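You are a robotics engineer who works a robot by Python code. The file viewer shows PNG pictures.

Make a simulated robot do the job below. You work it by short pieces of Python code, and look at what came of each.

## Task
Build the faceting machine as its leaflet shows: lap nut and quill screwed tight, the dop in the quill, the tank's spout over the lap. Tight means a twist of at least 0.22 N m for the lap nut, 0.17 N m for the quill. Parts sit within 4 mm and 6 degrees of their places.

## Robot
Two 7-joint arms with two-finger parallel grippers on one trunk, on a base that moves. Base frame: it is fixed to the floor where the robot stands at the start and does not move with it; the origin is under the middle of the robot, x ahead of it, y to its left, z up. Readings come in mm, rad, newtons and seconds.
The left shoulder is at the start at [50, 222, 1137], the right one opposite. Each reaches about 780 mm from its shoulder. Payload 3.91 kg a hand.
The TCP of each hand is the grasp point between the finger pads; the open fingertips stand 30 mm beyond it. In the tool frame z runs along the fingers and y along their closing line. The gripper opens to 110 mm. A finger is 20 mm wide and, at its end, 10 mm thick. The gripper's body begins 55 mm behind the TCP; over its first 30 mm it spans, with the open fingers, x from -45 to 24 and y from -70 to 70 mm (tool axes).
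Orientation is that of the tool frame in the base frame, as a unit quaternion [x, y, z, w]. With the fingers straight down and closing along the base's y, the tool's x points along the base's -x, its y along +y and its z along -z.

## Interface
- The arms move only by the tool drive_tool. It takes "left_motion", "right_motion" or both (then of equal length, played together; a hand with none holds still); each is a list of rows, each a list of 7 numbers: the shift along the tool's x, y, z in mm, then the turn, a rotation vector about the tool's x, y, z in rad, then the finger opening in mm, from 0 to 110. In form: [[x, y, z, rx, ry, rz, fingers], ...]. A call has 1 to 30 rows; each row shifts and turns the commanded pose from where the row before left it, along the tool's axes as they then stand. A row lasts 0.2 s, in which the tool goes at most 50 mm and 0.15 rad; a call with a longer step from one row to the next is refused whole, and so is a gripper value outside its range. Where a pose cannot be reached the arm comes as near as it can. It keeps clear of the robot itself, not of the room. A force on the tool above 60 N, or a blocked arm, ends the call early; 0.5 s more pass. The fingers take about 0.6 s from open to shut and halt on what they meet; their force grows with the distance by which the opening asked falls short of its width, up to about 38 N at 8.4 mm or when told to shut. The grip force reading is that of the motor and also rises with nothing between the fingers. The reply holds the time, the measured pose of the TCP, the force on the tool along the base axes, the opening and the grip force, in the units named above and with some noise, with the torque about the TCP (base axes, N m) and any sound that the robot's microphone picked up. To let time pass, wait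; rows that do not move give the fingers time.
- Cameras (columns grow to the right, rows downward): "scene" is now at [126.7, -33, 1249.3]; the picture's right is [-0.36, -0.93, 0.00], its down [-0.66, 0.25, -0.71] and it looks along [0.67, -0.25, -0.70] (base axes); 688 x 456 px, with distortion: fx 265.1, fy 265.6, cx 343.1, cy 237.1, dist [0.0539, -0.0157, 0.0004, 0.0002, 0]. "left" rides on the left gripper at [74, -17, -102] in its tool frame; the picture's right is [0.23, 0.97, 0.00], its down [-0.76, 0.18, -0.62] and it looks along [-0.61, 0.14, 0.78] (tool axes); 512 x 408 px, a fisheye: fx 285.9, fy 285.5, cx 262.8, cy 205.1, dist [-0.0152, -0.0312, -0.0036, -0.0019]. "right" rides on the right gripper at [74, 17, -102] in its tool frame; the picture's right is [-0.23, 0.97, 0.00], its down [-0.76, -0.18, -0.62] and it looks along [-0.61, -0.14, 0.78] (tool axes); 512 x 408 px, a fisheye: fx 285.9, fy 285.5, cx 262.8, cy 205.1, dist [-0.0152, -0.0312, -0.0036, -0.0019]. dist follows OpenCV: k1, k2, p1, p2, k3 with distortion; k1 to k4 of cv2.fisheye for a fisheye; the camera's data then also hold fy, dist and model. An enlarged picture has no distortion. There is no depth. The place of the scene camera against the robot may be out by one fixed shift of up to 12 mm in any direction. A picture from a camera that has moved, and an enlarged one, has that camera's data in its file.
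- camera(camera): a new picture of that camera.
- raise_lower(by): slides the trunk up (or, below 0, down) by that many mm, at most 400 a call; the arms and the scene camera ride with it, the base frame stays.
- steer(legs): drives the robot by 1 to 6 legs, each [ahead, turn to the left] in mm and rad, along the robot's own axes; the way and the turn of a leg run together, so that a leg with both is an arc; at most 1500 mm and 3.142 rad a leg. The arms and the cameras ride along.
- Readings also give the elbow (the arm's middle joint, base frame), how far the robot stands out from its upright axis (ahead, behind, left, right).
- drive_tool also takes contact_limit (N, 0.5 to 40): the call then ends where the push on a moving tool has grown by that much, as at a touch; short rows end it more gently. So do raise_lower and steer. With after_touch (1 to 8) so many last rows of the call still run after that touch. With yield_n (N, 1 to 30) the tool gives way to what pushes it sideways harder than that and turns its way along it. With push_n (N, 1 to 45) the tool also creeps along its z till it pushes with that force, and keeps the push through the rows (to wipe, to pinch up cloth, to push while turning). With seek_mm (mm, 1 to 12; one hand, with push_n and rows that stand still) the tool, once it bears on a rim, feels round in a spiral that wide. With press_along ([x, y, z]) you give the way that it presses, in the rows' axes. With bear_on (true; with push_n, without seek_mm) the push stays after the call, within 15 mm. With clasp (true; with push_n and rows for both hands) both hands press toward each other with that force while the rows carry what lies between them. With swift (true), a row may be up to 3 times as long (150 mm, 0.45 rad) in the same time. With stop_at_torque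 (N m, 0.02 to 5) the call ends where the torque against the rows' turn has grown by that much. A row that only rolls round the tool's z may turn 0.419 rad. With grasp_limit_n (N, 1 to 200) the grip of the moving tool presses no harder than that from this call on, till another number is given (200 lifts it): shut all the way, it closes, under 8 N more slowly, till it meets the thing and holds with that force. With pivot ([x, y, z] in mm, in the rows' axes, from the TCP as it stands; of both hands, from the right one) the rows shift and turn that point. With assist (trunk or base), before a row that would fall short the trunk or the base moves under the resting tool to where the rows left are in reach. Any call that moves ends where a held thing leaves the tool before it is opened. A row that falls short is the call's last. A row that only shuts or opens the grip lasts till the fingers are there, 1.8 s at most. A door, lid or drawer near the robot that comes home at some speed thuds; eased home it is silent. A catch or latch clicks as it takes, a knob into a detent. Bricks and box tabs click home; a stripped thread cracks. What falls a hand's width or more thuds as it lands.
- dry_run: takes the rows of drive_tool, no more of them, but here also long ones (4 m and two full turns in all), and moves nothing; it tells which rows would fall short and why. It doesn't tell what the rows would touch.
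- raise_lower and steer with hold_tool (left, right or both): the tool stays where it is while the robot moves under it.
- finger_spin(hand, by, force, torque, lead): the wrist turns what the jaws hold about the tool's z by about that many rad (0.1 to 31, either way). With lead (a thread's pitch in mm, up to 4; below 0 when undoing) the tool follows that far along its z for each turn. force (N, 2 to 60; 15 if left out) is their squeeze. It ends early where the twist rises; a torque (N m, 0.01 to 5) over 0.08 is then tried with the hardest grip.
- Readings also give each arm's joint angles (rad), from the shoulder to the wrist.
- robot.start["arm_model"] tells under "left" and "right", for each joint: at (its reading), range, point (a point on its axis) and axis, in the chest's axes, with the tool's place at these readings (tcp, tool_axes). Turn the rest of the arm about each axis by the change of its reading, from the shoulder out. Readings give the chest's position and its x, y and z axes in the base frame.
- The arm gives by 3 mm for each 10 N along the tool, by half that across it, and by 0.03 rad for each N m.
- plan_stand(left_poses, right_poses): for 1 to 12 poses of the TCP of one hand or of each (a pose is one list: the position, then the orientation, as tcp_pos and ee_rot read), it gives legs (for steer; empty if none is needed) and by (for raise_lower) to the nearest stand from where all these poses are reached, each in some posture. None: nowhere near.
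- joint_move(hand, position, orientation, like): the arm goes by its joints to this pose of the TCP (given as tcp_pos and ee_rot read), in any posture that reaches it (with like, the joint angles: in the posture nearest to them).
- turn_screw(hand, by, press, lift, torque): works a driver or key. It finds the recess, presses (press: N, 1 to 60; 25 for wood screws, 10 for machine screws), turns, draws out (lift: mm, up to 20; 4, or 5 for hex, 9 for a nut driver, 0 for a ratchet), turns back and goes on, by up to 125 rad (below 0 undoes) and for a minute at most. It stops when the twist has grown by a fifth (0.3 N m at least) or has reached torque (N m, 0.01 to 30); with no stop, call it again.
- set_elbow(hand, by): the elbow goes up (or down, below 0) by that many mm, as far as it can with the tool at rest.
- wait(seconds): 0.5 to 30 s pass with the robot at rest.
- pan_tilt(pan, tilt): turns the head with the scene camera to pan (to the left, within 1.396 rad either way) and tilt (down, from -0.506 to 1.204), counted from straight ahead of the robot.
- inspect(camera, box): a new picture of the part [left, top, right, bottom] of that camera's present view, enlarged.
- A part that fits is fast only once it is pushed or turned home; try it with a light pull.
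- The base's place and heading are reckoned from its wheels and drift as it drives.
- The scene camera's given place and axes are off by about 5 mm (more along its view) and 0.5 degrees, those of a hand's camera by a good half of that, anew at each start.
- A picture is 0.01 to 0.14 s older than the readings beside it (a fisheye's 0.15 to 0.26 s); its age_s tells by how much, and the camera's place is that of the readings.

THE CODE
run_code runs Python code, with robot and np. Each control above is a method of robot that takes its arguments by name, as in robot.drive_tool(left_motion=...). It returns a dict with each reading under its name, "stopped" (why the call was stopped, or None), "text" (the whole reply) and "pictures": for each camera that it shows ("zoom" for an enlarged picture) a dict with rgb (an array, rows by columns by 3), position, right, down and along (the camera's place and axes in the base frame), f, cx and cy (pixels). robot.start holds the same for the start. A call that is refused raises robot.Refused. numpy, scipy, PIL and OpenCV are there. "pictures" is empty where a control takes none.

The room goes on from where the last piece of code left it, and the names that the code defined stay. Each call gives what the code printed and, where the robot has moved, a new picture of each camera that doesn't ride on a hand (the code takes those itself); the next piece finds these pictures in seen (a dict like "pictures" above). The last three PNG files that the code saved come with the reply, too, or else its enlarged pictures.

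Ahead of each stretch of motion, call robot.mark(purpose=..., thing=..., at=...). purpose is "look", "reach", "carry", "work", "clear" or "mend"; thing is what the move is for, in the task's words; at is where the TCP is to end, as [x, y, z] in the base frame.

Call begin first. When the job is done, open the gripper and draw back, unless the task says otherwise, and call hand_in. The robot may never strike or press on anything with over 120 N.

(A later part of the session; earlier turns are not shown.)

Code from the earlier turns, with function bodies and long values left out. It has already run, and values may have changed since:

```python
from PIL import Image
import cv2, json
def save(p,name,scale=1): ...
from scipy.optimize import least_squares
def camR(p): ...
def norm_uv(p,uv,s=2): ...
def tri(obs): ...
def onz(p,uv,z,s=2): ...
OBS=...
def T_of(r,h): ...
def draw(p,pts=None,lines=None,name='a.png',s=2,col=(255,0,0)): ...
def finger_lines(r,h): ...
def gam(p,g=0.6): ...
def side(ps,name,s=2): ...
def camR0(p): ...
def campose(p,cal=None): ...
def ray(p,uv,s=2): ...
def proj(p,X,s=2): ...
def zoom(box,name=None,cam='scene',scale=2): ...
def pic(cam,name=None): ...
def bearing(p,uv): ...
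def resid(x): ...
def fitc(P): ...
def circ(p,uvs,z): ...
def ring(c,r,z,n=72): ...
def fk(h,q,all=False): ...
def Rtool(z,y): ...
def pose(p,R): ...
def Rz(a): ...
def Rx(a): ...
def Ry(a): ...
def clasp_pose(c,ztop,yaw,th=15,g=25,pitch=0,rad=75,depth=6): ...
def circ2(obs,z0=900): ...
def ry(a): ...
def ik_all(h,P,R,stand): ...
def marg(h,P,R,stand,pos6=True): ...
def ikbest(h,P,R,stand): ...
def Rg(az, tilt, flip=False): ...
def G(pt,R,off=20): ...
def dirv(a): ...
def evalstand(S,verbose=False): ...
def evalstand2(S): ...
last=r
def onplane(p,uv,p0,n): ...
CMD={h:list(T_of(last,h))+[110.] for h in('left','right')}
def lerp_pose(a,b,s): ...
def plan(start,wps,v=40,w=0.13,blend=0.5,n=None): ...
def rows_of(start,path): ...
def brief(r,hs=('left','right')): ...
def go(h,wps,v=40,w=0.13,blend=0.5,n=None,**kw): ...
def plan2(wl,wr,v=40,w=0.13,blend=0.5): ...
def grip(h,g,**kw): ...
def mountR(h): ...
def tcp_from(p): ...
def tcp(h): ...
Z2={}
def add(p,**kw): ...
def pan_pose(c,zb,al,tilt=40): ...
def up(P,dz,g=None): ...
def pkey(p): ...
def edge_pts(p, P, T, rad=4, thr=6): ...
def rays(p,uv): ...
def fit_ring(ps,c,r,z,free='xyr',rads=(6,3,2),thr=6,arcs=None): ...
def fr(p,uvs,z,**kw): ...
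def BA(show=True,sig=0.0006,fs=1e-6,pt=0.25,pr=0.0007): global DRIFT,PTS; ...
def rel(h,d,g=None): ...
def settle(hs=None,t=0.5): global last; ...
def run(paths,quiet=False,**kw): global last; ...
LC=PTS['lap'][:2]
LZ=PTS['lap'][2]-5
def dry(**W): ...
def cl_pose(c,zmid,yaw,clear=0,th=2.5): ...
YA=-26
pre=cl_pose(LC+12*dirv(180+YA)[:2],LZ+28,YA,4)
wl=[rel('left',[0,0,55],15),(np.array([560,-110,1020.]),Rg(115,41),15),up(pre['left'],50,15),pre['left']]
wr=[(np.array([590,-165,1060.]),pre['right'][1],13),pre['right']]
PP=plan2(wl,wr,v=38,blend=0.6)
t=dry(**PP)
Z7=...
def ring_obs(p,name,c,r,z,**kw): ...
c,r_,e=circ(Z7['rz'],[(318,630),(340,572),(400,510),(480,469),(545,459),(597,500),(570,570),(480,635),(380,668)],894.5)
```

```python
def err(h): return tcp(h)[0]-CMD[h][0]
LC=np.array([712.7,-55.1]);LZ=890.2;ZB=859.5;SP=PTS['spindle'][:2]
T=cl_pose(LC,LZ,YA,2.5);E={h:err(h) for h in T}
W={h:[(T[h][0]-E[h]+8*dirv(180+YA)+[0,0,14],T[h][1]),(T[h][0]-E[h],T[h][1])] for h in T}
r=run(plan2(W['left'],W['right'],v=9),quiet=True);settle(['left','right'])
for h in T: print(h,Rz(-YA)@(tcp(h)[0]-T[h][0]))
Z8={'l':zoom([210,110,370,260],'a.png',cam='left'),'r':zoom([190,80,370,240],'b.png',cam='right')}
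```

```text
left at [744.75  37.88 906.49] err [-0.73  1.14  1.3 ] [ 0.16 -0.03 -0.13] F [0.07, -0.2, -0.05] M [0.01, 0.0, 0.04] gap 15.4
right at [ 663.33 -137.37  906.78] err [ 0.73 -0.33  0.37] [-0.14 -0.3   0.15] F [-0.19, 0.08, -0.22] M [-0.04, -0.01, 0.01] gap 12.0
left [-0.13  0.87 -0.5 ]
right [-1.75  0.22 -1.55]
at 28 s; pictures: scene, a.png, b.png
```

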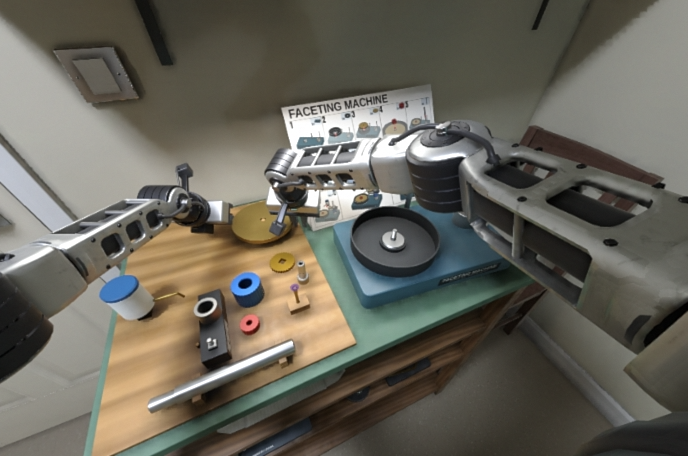

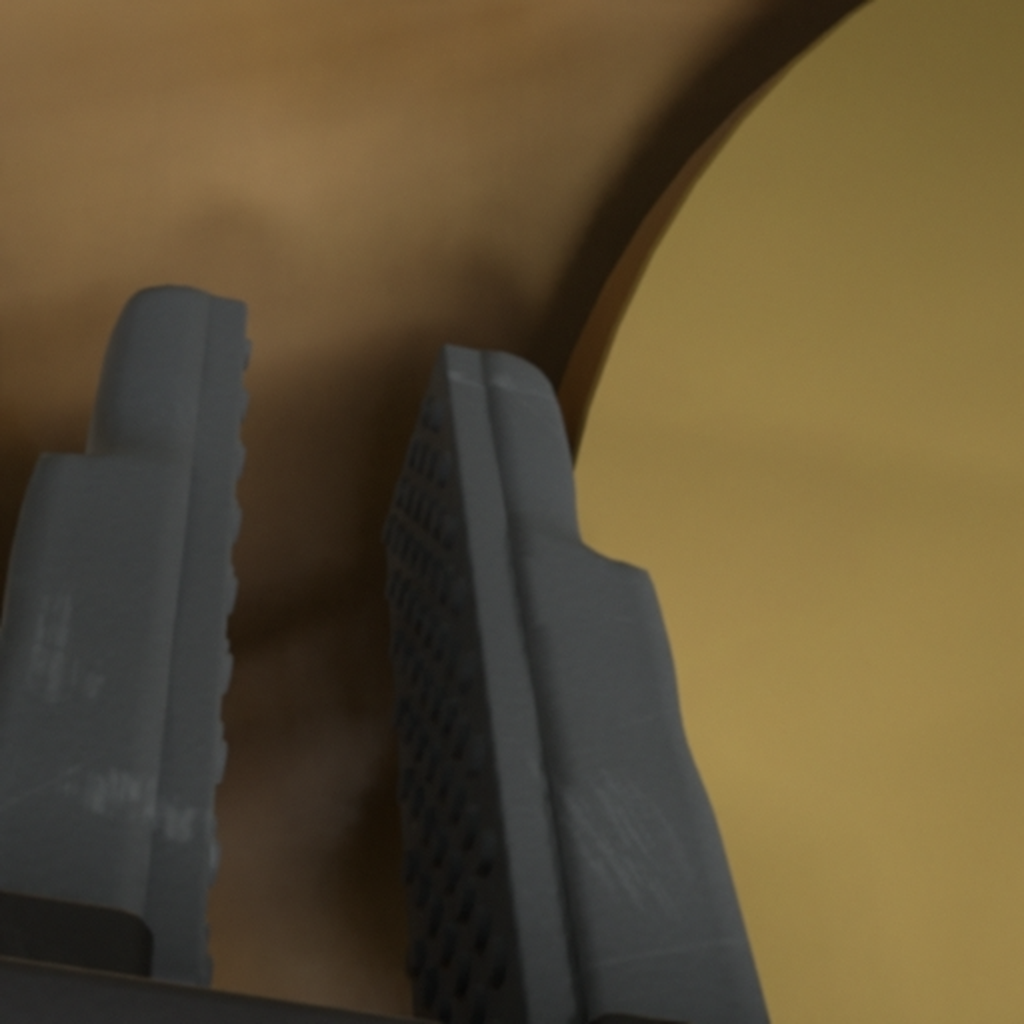

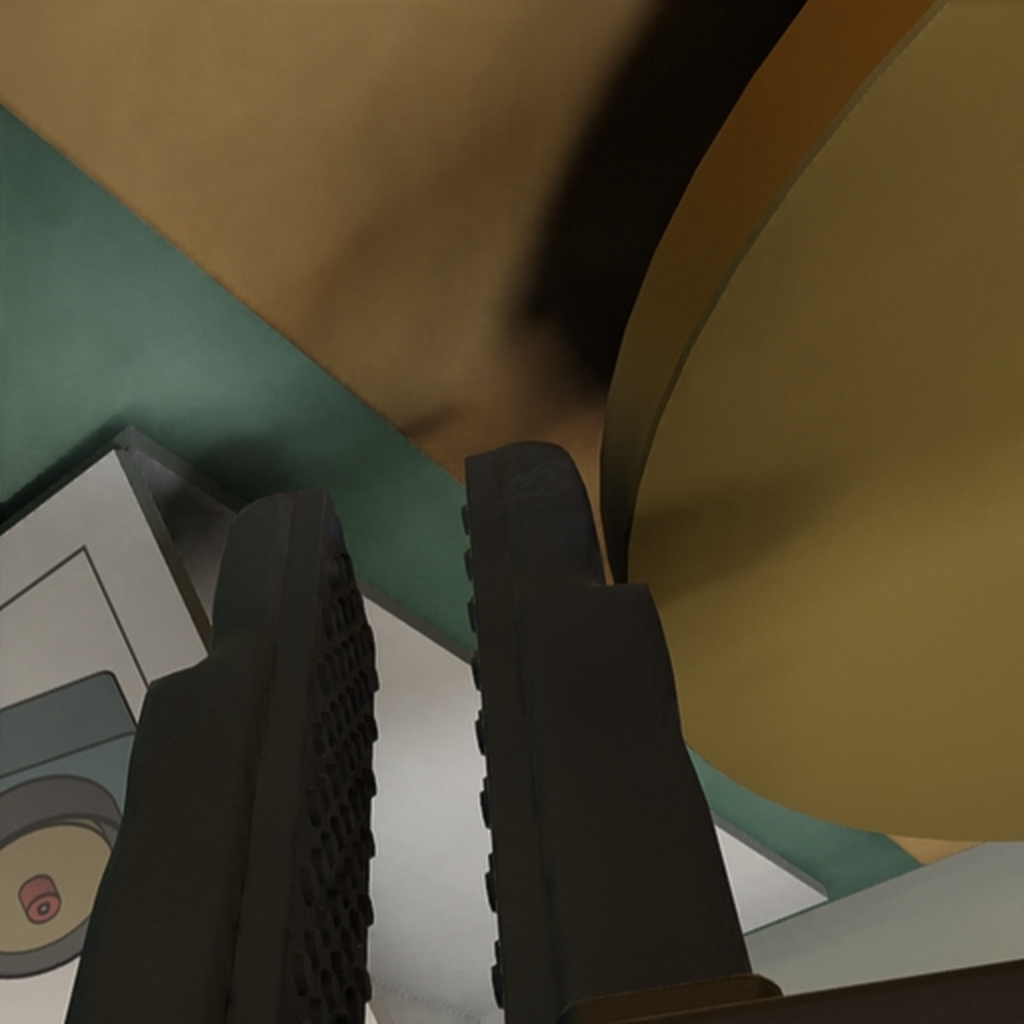

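```python
def clasp(ds,N=18,**kw):
    global last
    pr,Rr=tcp('right');pl,Rl=tcp('left')
    a={h+'_motion':[[float(v) for v in CMD[h][1].T@np.array(d,float)]+[0.,0.,0.,float(CMD[h][2])] for d in ds] for h in ('left','right')}
    r=robot.drive_tool(**a,push_n=N,clasp=True,pivot=[float(v) for v in PIV],**kw);last=r
    for h in ('left','right'): CMD[h][0]=CMD[h][0]+np.sum(ds,0)
    brief(r);return r
T=cl_pose(LC,LZ,YA,0)
PIV=T['right'][1].T@(np.r_[LC,LZ]-T['right'][0])
robot.mark(purpose='reach',thing='lap',at=list(map(float,T['right'][0])))
r=clasp([[0,0,0]]*5)
settle(['left','right'])
for h in T: print(h,Rz(-YA)@(tcp(h)[0]-T[h][0]),Rz(-YA)@np.array(last[h+'_mean force']))
Z8={'l':zoom([210,110,370,260],'a.png',cam='left'),'r':zoom([190,80,370,240],'b.png',cam='right')}
```

```text
left tcp [742.   35.2 906. ] err [-3.48 -1.54  0.81] rot err [ 1.22 -0.35  1.04] F [3.6, 14.7, 0.9] M [0.3, -0.09, 0.15] gap 13.6 0.1 q [1.251, 0.089, -1.541, 0.529, -1.798, 0.571, 0.124] elb [378.5, 207.4, 1125.4]
right tcp [ 668.5 -132.6  907.2] err [5.9  4.44 0.79] rot err [-1.09  0.43 -0.63] F [-11.0, -15.8, 4.4] M [-0.3, 0.12, -0.05] gap 10.8 0.1 q [1.426, 0.054, -1.897, 0.698, -1.777, 1.061, -1.932] elb [366.0, -240.2, 1169.4]
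t 29.3 left_mean force: [3.29, 9.59, 0.32] | right_mean force: [-7.52, -10.43, 2.35] | left joints allow a turn about the tool's z of: [3.142, -2.967] | right joints allow a turn about the tool's z of: [5.061, -1.047] | chest position: [31.4, -1.5, 1219.5] | stops so far: 1
left at [739.34  34.06 906.28] err [-6.14 -2.68  1.09] [ 1.14 -0.34  1.02] F [4.56, 14.38, 1.03] M [0.3, -0.1, 0.21] gap 13.6
right at [ 669.73 -132.17  906.92] err [7.13 4.87 0.51] [-1.12  0.34 -0.65] F [-10.92, -15.19, 4.33] M [-0.26, 0.18, 0.03] gap 10.8
left [-3.32 -2.44 -0.71] [-2.21 14.92  1.03]
right [ 1.72  5.2  -1.41] [ -3.16 -18.44   4.33]
at 30 s; pictures: scene, a.png, b.png
```

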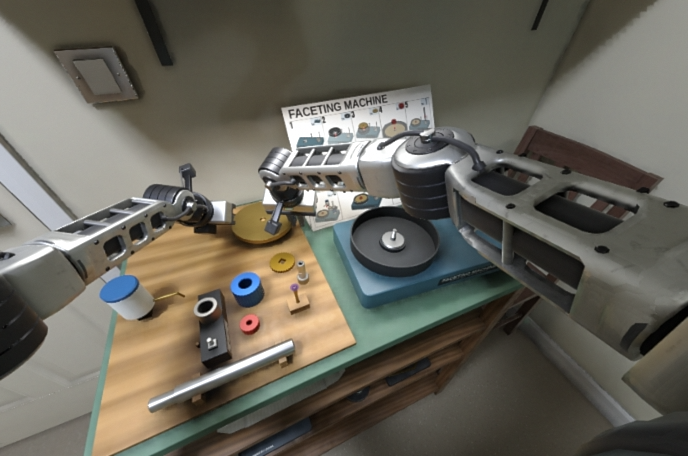

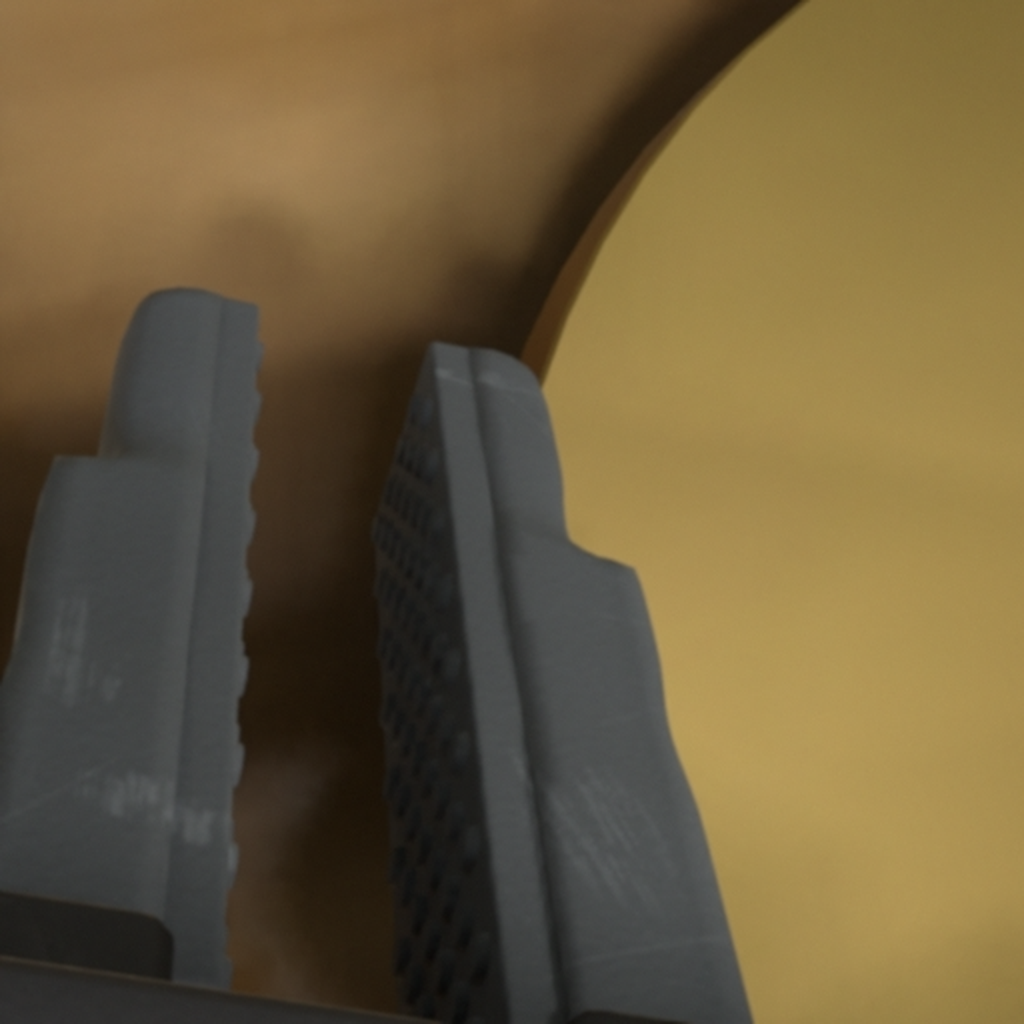

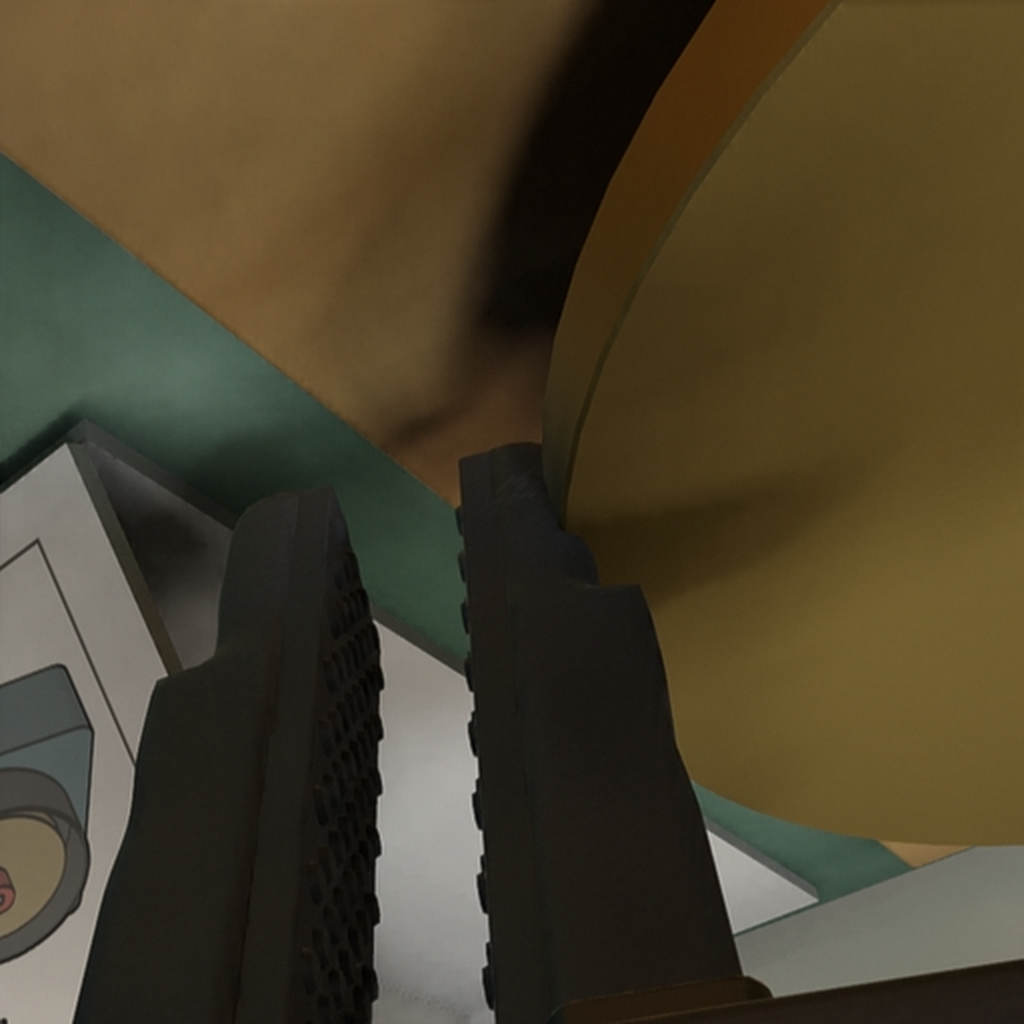

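```python
def fit_disc(ps,c,n,r,rads=(4,2,1.5),thr=6):
    x=np.r_[c,n[0]/n[2],n[1]/n[2]]
    for rad in rads:
        RS=[];nn=np.r_[x[3:],1];nn/=np.linalg.norm(nn);e1=np.cross([0,1,0],nn);e1/=np.linalg.norm(e1);e2=np.cross(nn,e1)
        a=np.radians(np.arange(0,360,3.))[:,None]
        P=x[:3]+r*(np.cos(a)*e1+np.sin(a)*e2);Tn=-np.sin(a)*e1+np.cos(a)*e2
        for p in ps:
            uv,ok=edge_pts(p,P,Tn,rad,thr)
            if ok.any(): RS.append(rays(p,uv[ok]))
        def f(y):
            nn=np.r_[y[3:],1]
            return np.concatenate([np.linalg.norm(o+d*(((y[:3]-o)@nn)/(d@nn))[:,None]-y[:3],axis=1)-r for o,d in RS])
        so=least_squares(f,x,loss='soft_l1',f_scale=0.3);so=least_squares(f,so.x,loss='cauchy',f_scale=0.3);x=so.x
    return x[:3],np.degrees(x[3:]),round(float(np.median(np.abs(so.fun))),2),len(so.fun)
def lapstate(guess=None,names=('a.png','b.png')):
    global LAPREL
    a=pic('left',names[0]);b=pic('right',names[1]);pl,Rl=tcp_from(a);pr,Rr=tcp_from(b)
    if guess is None: guess=(pl+Rl@LAPREL[0]+pr+Rr@LAPREL[1])/2
    d=fit_disc([a,b],guess,[0,0,1],75.2);LAPREL=(Rl.T@(d[0]-pl),Rr.T@(d[0]-pr));print('lap',d,'in tools',LAPREL);return d
lapstate(np.r_[LC,895.2])
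robot.mark(purpose='carry',thing='lap',at=list(map(float,cl_pose(SP,927,YA)['right'][0])))
CMD['right'][2]=16.5
r=clasp([[0,0,0]]*3+[[0,0,1],[0,0,2],[0,0,2],[0,0,1]],N=19)
settle(['left','right'])
d=lapstate()
```

```text
lap (array([713.28, -54.03, 894.75]), array([-0.21, -0.35]), 0.19, 137) in tools (array([ 1.03, 90.56, 19.2 ]), array([ 1.78, 89.06, 14.68]))
left tcp [741.7  34.9 908.7] err [-3.78 -1.84 -2.49] rot err [ 1.52 -0.15  1.02] F [6.3, 14.7, -4.7] M [0.36, -0.11, 0.21] gap 13.4 0.1 q [1.264, 0.105, -1.555, 0.564, -1.819, 0.583, 0.164] elb [377.9, 214.6, 1130.0]
right tcp [ 667.9 -133.3  907.8] err [ 5.3   3.74 -4.61] rot err [-1.62  1.04 -0.85] F [-11.6, -17.3, -3.6] M [-0.38, 0.28, -0.04] gap 14.2 0.0 q [1.431, 0.056, -1.897, 0.703, -1.775, 1.075, -1.932] elb [363.1, -237.6, 1173.1]
t 31.9 left joints allow a turn about the tool's z of: [3.142, -2.967] | right joints allow a turn about the tool's z of: [5.061, -1.047] | chest position: [33.6, -1.5, 1219.9] | stops so far: 1
left at [739.3   34.27 908.56] err [-6.17 -2.47 -2.63] [ 1.65 -0.14  1.07] F [5.87, 14.63, -3.86] M [0.39, -0.14, 0.28] gap 13.5
right at [ 667.62 -132.92  906.46] err [ 5.02  4.12 -5.95] [-1.7   0.91 -0.76] F [-11.13, -17.65, -3.53] M [-0.35, 0.26, -0.02] gap 14.2
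lap (array([711.95, -53.75, 894.51]), array([-0.12, -0.78]), 0.21, 135) in tools (array([-1.1 , 91.11, 19.78]), array([ 1.16, 90.52, 13.39]))
at 32 s; pictures: scene, a.png, b.png
```

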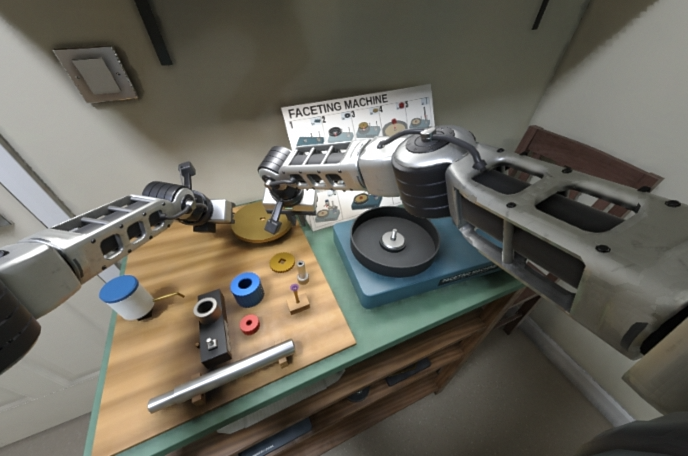

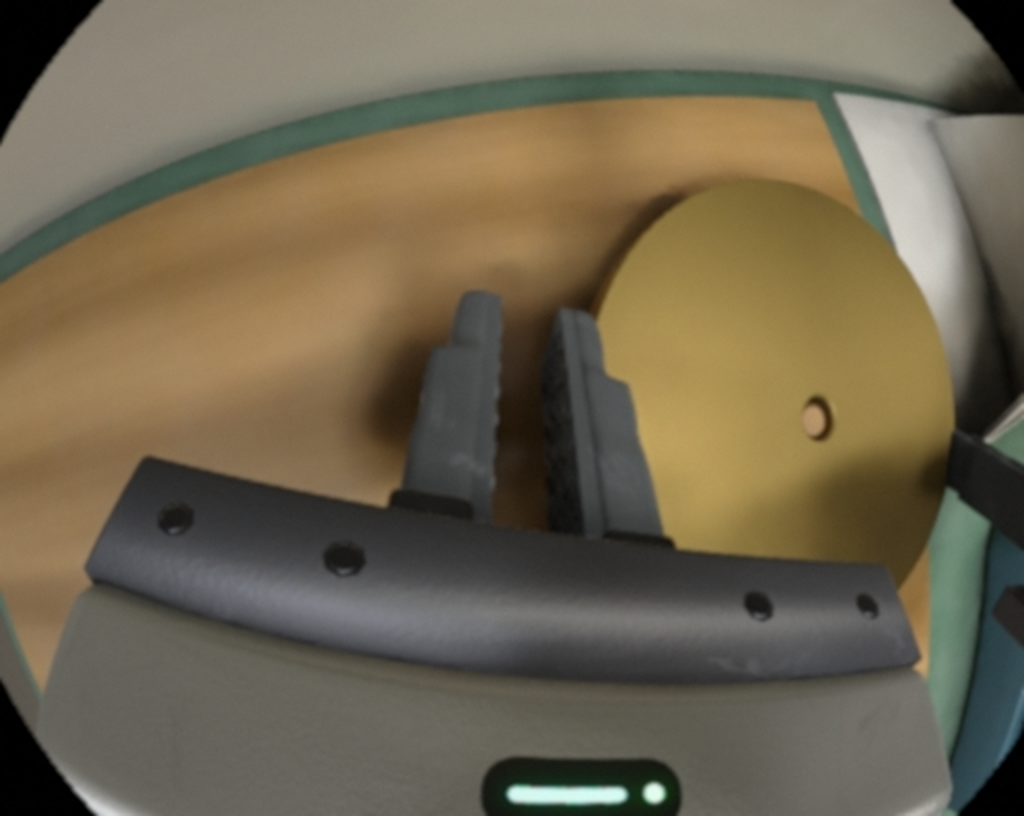

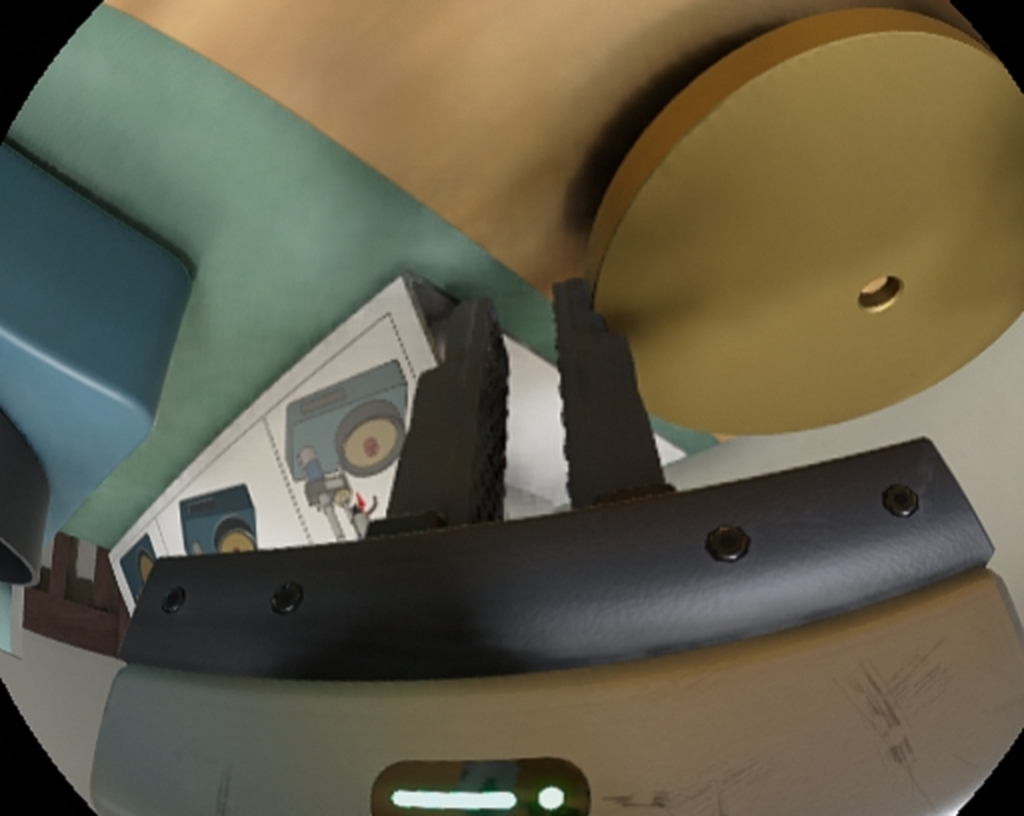

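```python
r=clasp([[-0.5,-0.2,1],[-0.5,-0.2,2],[0,0,2],[0,0,2]],N=21)
settle(['left','right'])
d=lapstate()
```

```text
left tcp [742.9  34.7 915.7] err [-1.58 -1.64 -2.49] rot err [ 1.77 -0.27  1.63] F [8.8, 18.0, -2.5] M [0.37, -0.18, 0.32] gap 12.7 0.1 q [1.278, 0.12, -1.566, 0.6, -1.841, 0.593, 0.209] elb [377.5, 215.3, 1133.6]
right tcp [ 669.2 -132.2  914.4] err [ 7.6   5.24 -5.01] rot err [-1.54  0.77 -0.96] F [-8.4, -17.5, -3.0] M [-0.33, 0.21, -0.06] gap 14.1 0.1 q [1.447, 0.059, -1.895, 0.721, -1.775, 1.086, -1.923] elb [366.2, -237.7, 1176.9]
t 33.5 left joints allow a turn about the tool's z of: [3.142, -2.967] | right joints allow a turn about the tool's z of: [5.061, -1.047] | chest position: [33.9, -1.5, 1220.1] | stops so far: 1
left at [741.02  35.02 916.13] err [-3.46 -1.32 -2.06] [ 1.75 -0.32  1.35] F [9.57, 17.95, -2.43] M [0.42, -0.19, 0.34] gap 12.7
right at [ 668.2  -131.8   916.07] err [ 6.6   5.64 -3.34] [-1.52  0.65 -0.89] F [-9.33, -17.79, -2.72] M [-0.35, 0.23, -0.05] gap 14.0
lap (array([713.61, -52.22, 903.02]), array([-0.72, -0.63]), 0.21, 135) in tools (array([-0.93, 90.54, 18.33]), array([ 1.23, 91.31, 15.05]))
at 34 s; pictures: scene, a.png, b.png
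```

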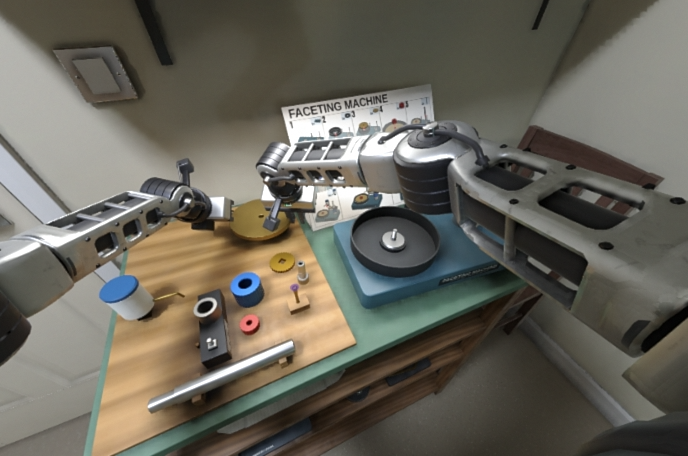

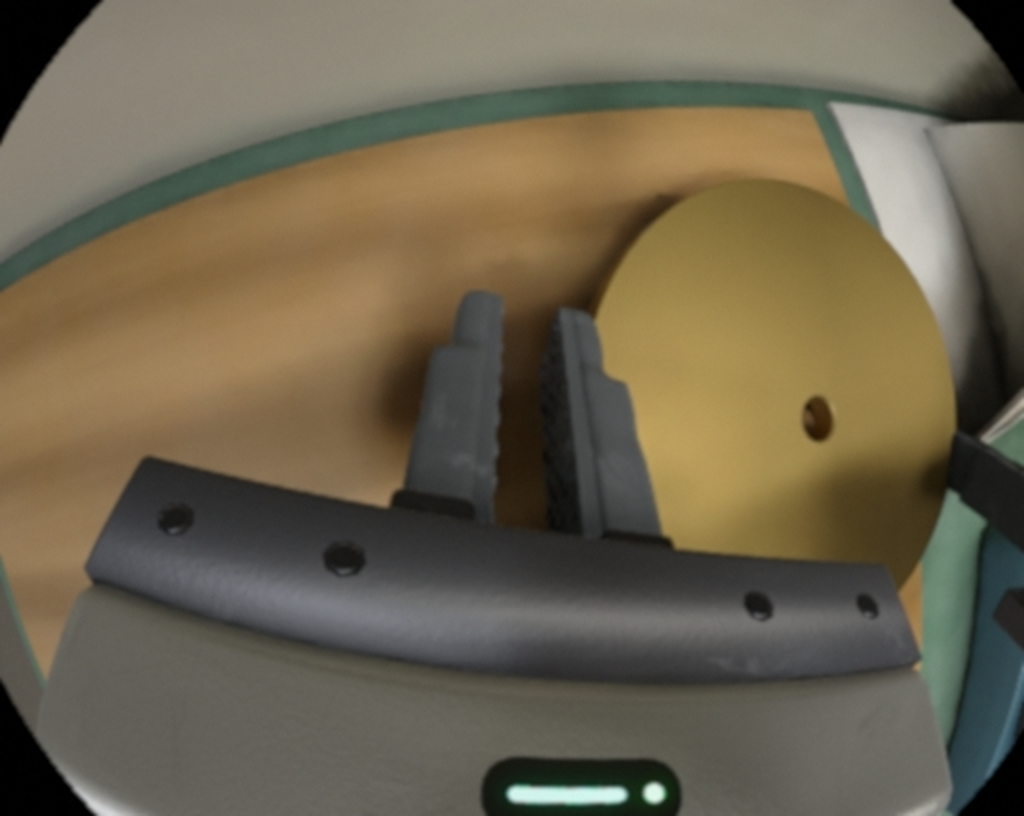

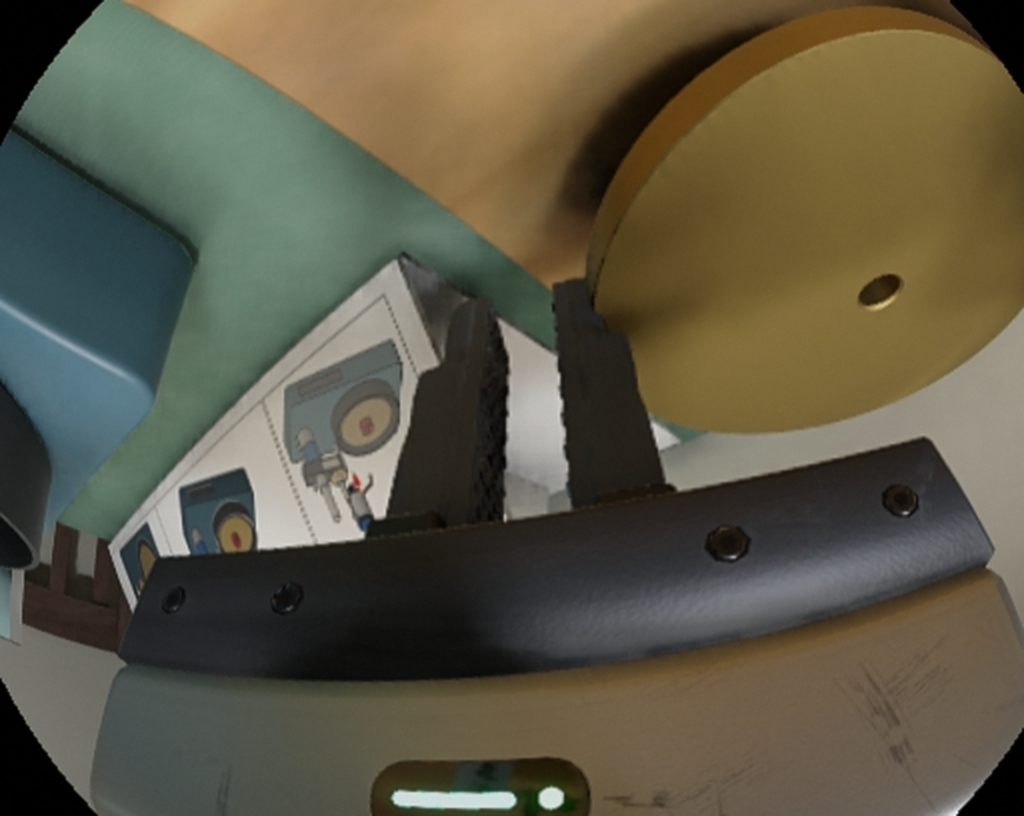

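```python
c0=d[0]-[0,0,5]
path=plan((c0,np.eye(3),0),[(c0+[-12,4,80],None),(np.r_[SP,982],None),(np.r_[SP,963],None)],v=18,blend=1.0)
pts=np.array([c0]+[p[0] for p in path]);print(len(path),pts[::3])
r=clasp(np.diff(pts,axis=0),N=21)
settle(['left','right'])
d=lapstate()
Z9={'s':zoom([330,180,470,290],'c.png')}
```

```text
26 [[ 713.61  -52.22  898.02]
 [ 707.76  -50.33  936.8 ]
 [ 693.28  -59.03  975.17]
 [ 661.43  -96.97  978.79]
 [ 628.08 -137.41  979.42]
 [ 594.73 -177.86  980.06]
 [ 561.38 -218.31  980.7 ]
 [ 528.04 -258.75  981.33]
 [ 498.37 -294.74  976.11]]
left tcp [ 525.2 -216.   978.6] err [ 1.46 -3.17 -4.56] rot err [ 1.19 -0.45  1.05] F [7.0, 12.2, -2.3] M [0.29, -0.04, 0.21] gap 13.5 0.0 q [1.367, -0.202, -1.67, 1.222, -2.426, 1.131, 1.272] elb [371.5, 126.7, 1160.2]
right tcp [ 445.4 -383.3  981.1] err [ 4.54  3.31 -3.29] rot err [-0.82  0.51 -0.67] F [-6.4, -12.3, -2.3] M [-0.27, 0.08, -0.09] gap 15.1 0.0 q [1.747, 1.312, -1.991, 2.044, -2.014, 1.164, -1.876] elb [149.2, -514.9, 1229.2]
t 39.7 left joints allow a turn about the tool's z of: [4.538, -2.094] | right joints allow a turn about the tool's z of: [4.887, -1.047] | chest position: [33.7, -1.9, 1220.1] | stops so far: 1
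left at [ 523.41 -215.66  979.8 ] err [-0.34 -2.83 -3.36] [ 1.31 -0.19  1.06] F [6.05, 12.16, -2.73] M [0.29, -0.1, 0.18] gap 13.5
right at [ 444.53 -382.64  981.58] err [ 3.67  3.97 -2.81] [-0.96  0.58 -0.75] F [-6.12, -11.96, -2.78] M [-0.3, 0.11, -0.1] gap 15.1
lap (array([ 493.18, -303.49,  967.85]), array([0.37, 0.01]), 0.18, 132) in tools (array([-2.07, 92.1 , 16.8 ]), array([-1.29, 92.22, 17.72]))
at 40 s; pictures: scene, a.png, b.png, c.png
```

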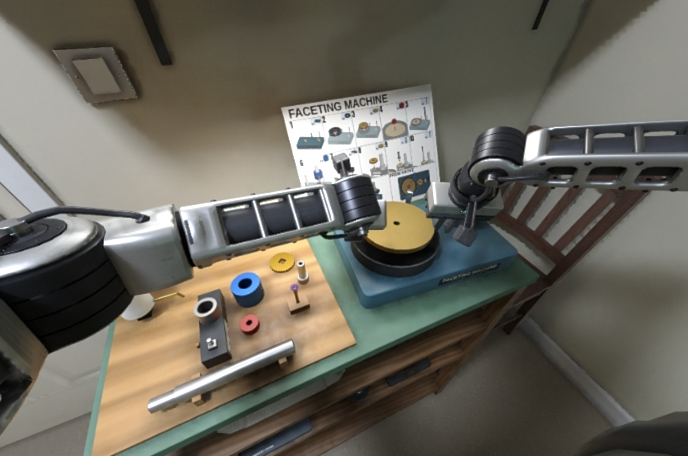

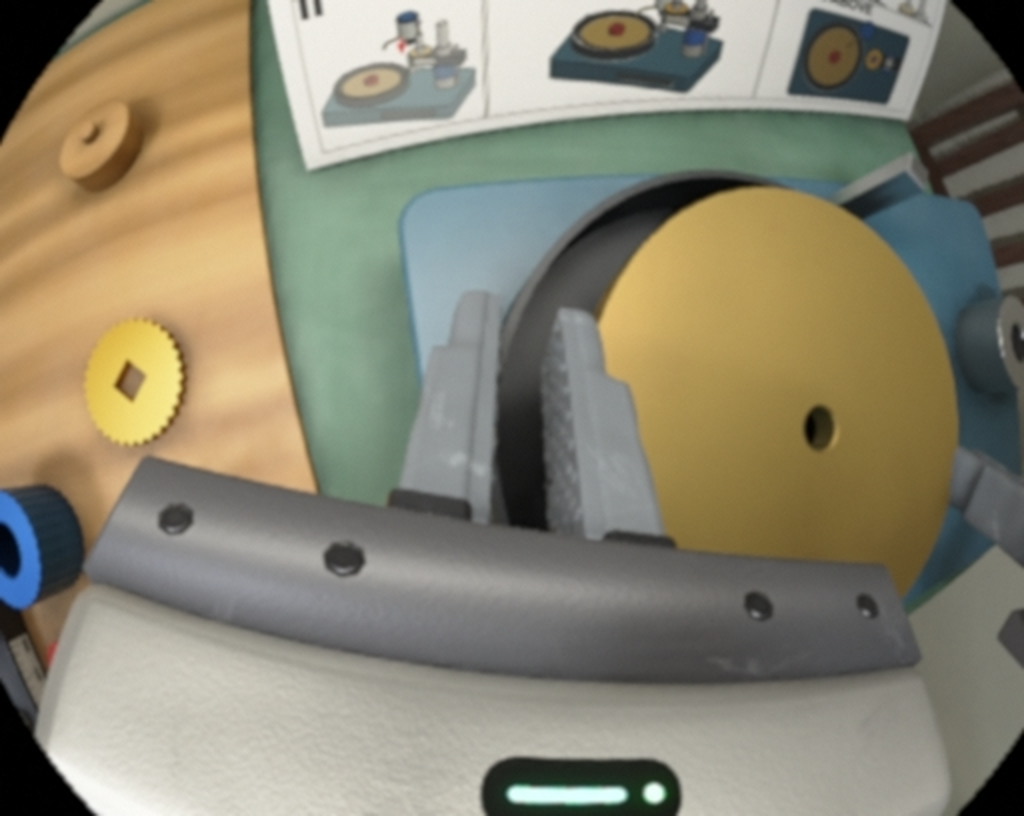

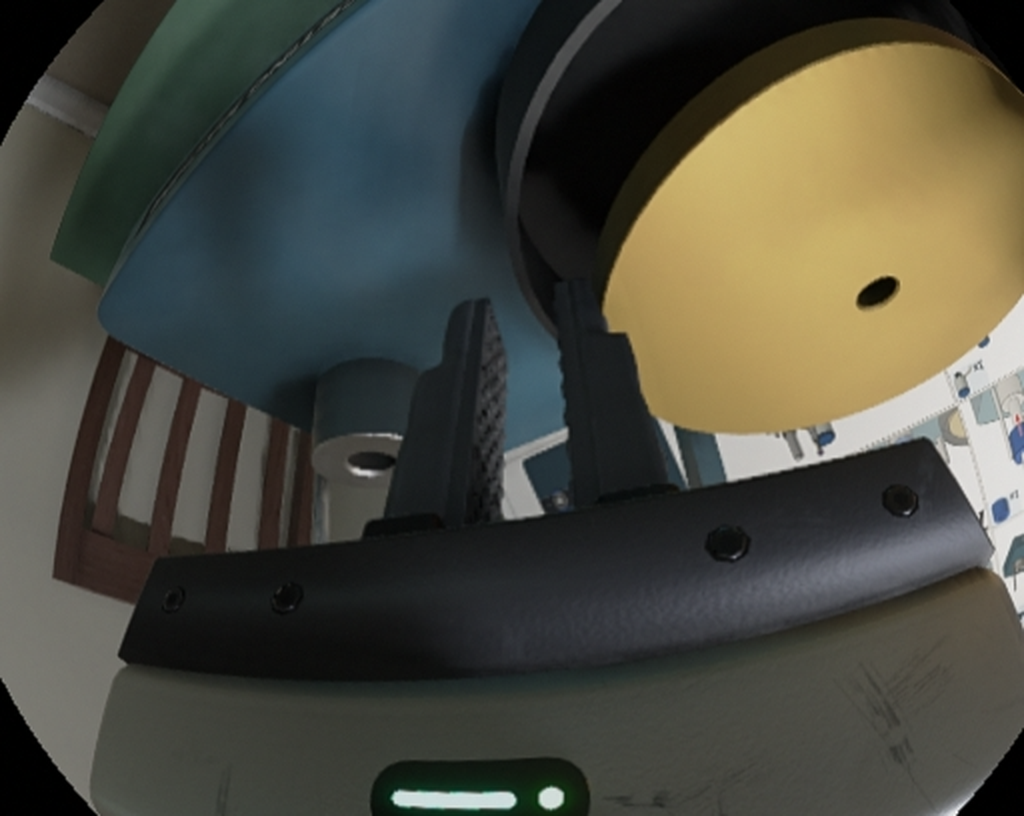

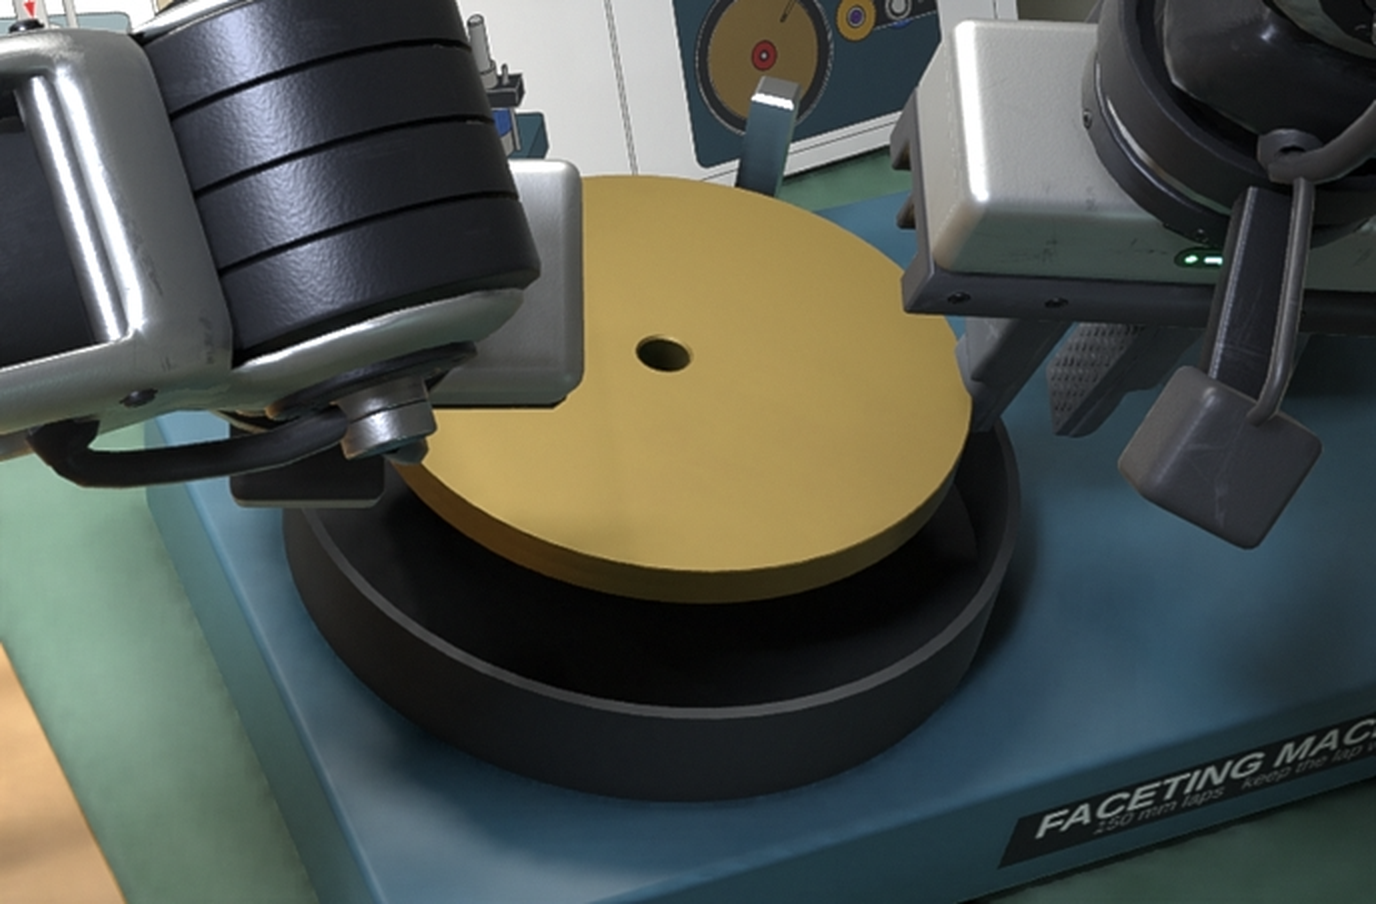

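```python
def quad(ps,name,g=1.0):
    ims=[cv2.resize(np.asarray(gam(p,g)['rgb']).astype(np.uint8),None,fx=2,fy=2,interpolation=cv2.INTER_CUBIC) for p in ps]
    for im,n in zip(ims,name): Image.fromarray(im).save(n+'.png')
Z9['a']=zoom([405,60,512,210],cam='left');Z9['b']=zoom([140,170,225,255],cam='right');Z9['c']=zoom([20,40,180,235],cam='left')
quad([Z9['a'],Z9['b'],Z9['c']],'abc',0.7)
hl=zoom([385,190,435,240],cam='left');hr=zoom([413,122,463,172],cam='right')
h0=tri([(Z9['s'],(665,353)),(pic('left'),(823,428)),(pic('right'),(879,293))]);print(h0)
print(fit_ring([Z9['s'],hl,hr],h0[0],7.3,h0[0][2],'xyzr'))
print(fit_ring(Z9['s'],d[0],75.2,d[0][2]))
```

```text
(array([ 493.78, -303.03,  968.45]), array([0.9 , 0.35, 0.74]))
(array([ 493.83, -303.33,  968.06,    7.22]), 0.04, 193)
(array([ 495.43, -303.69,  967.85,   75.24]), 0.1, 89)
at 40 s; pictures: a.png, b.png, c.png
```

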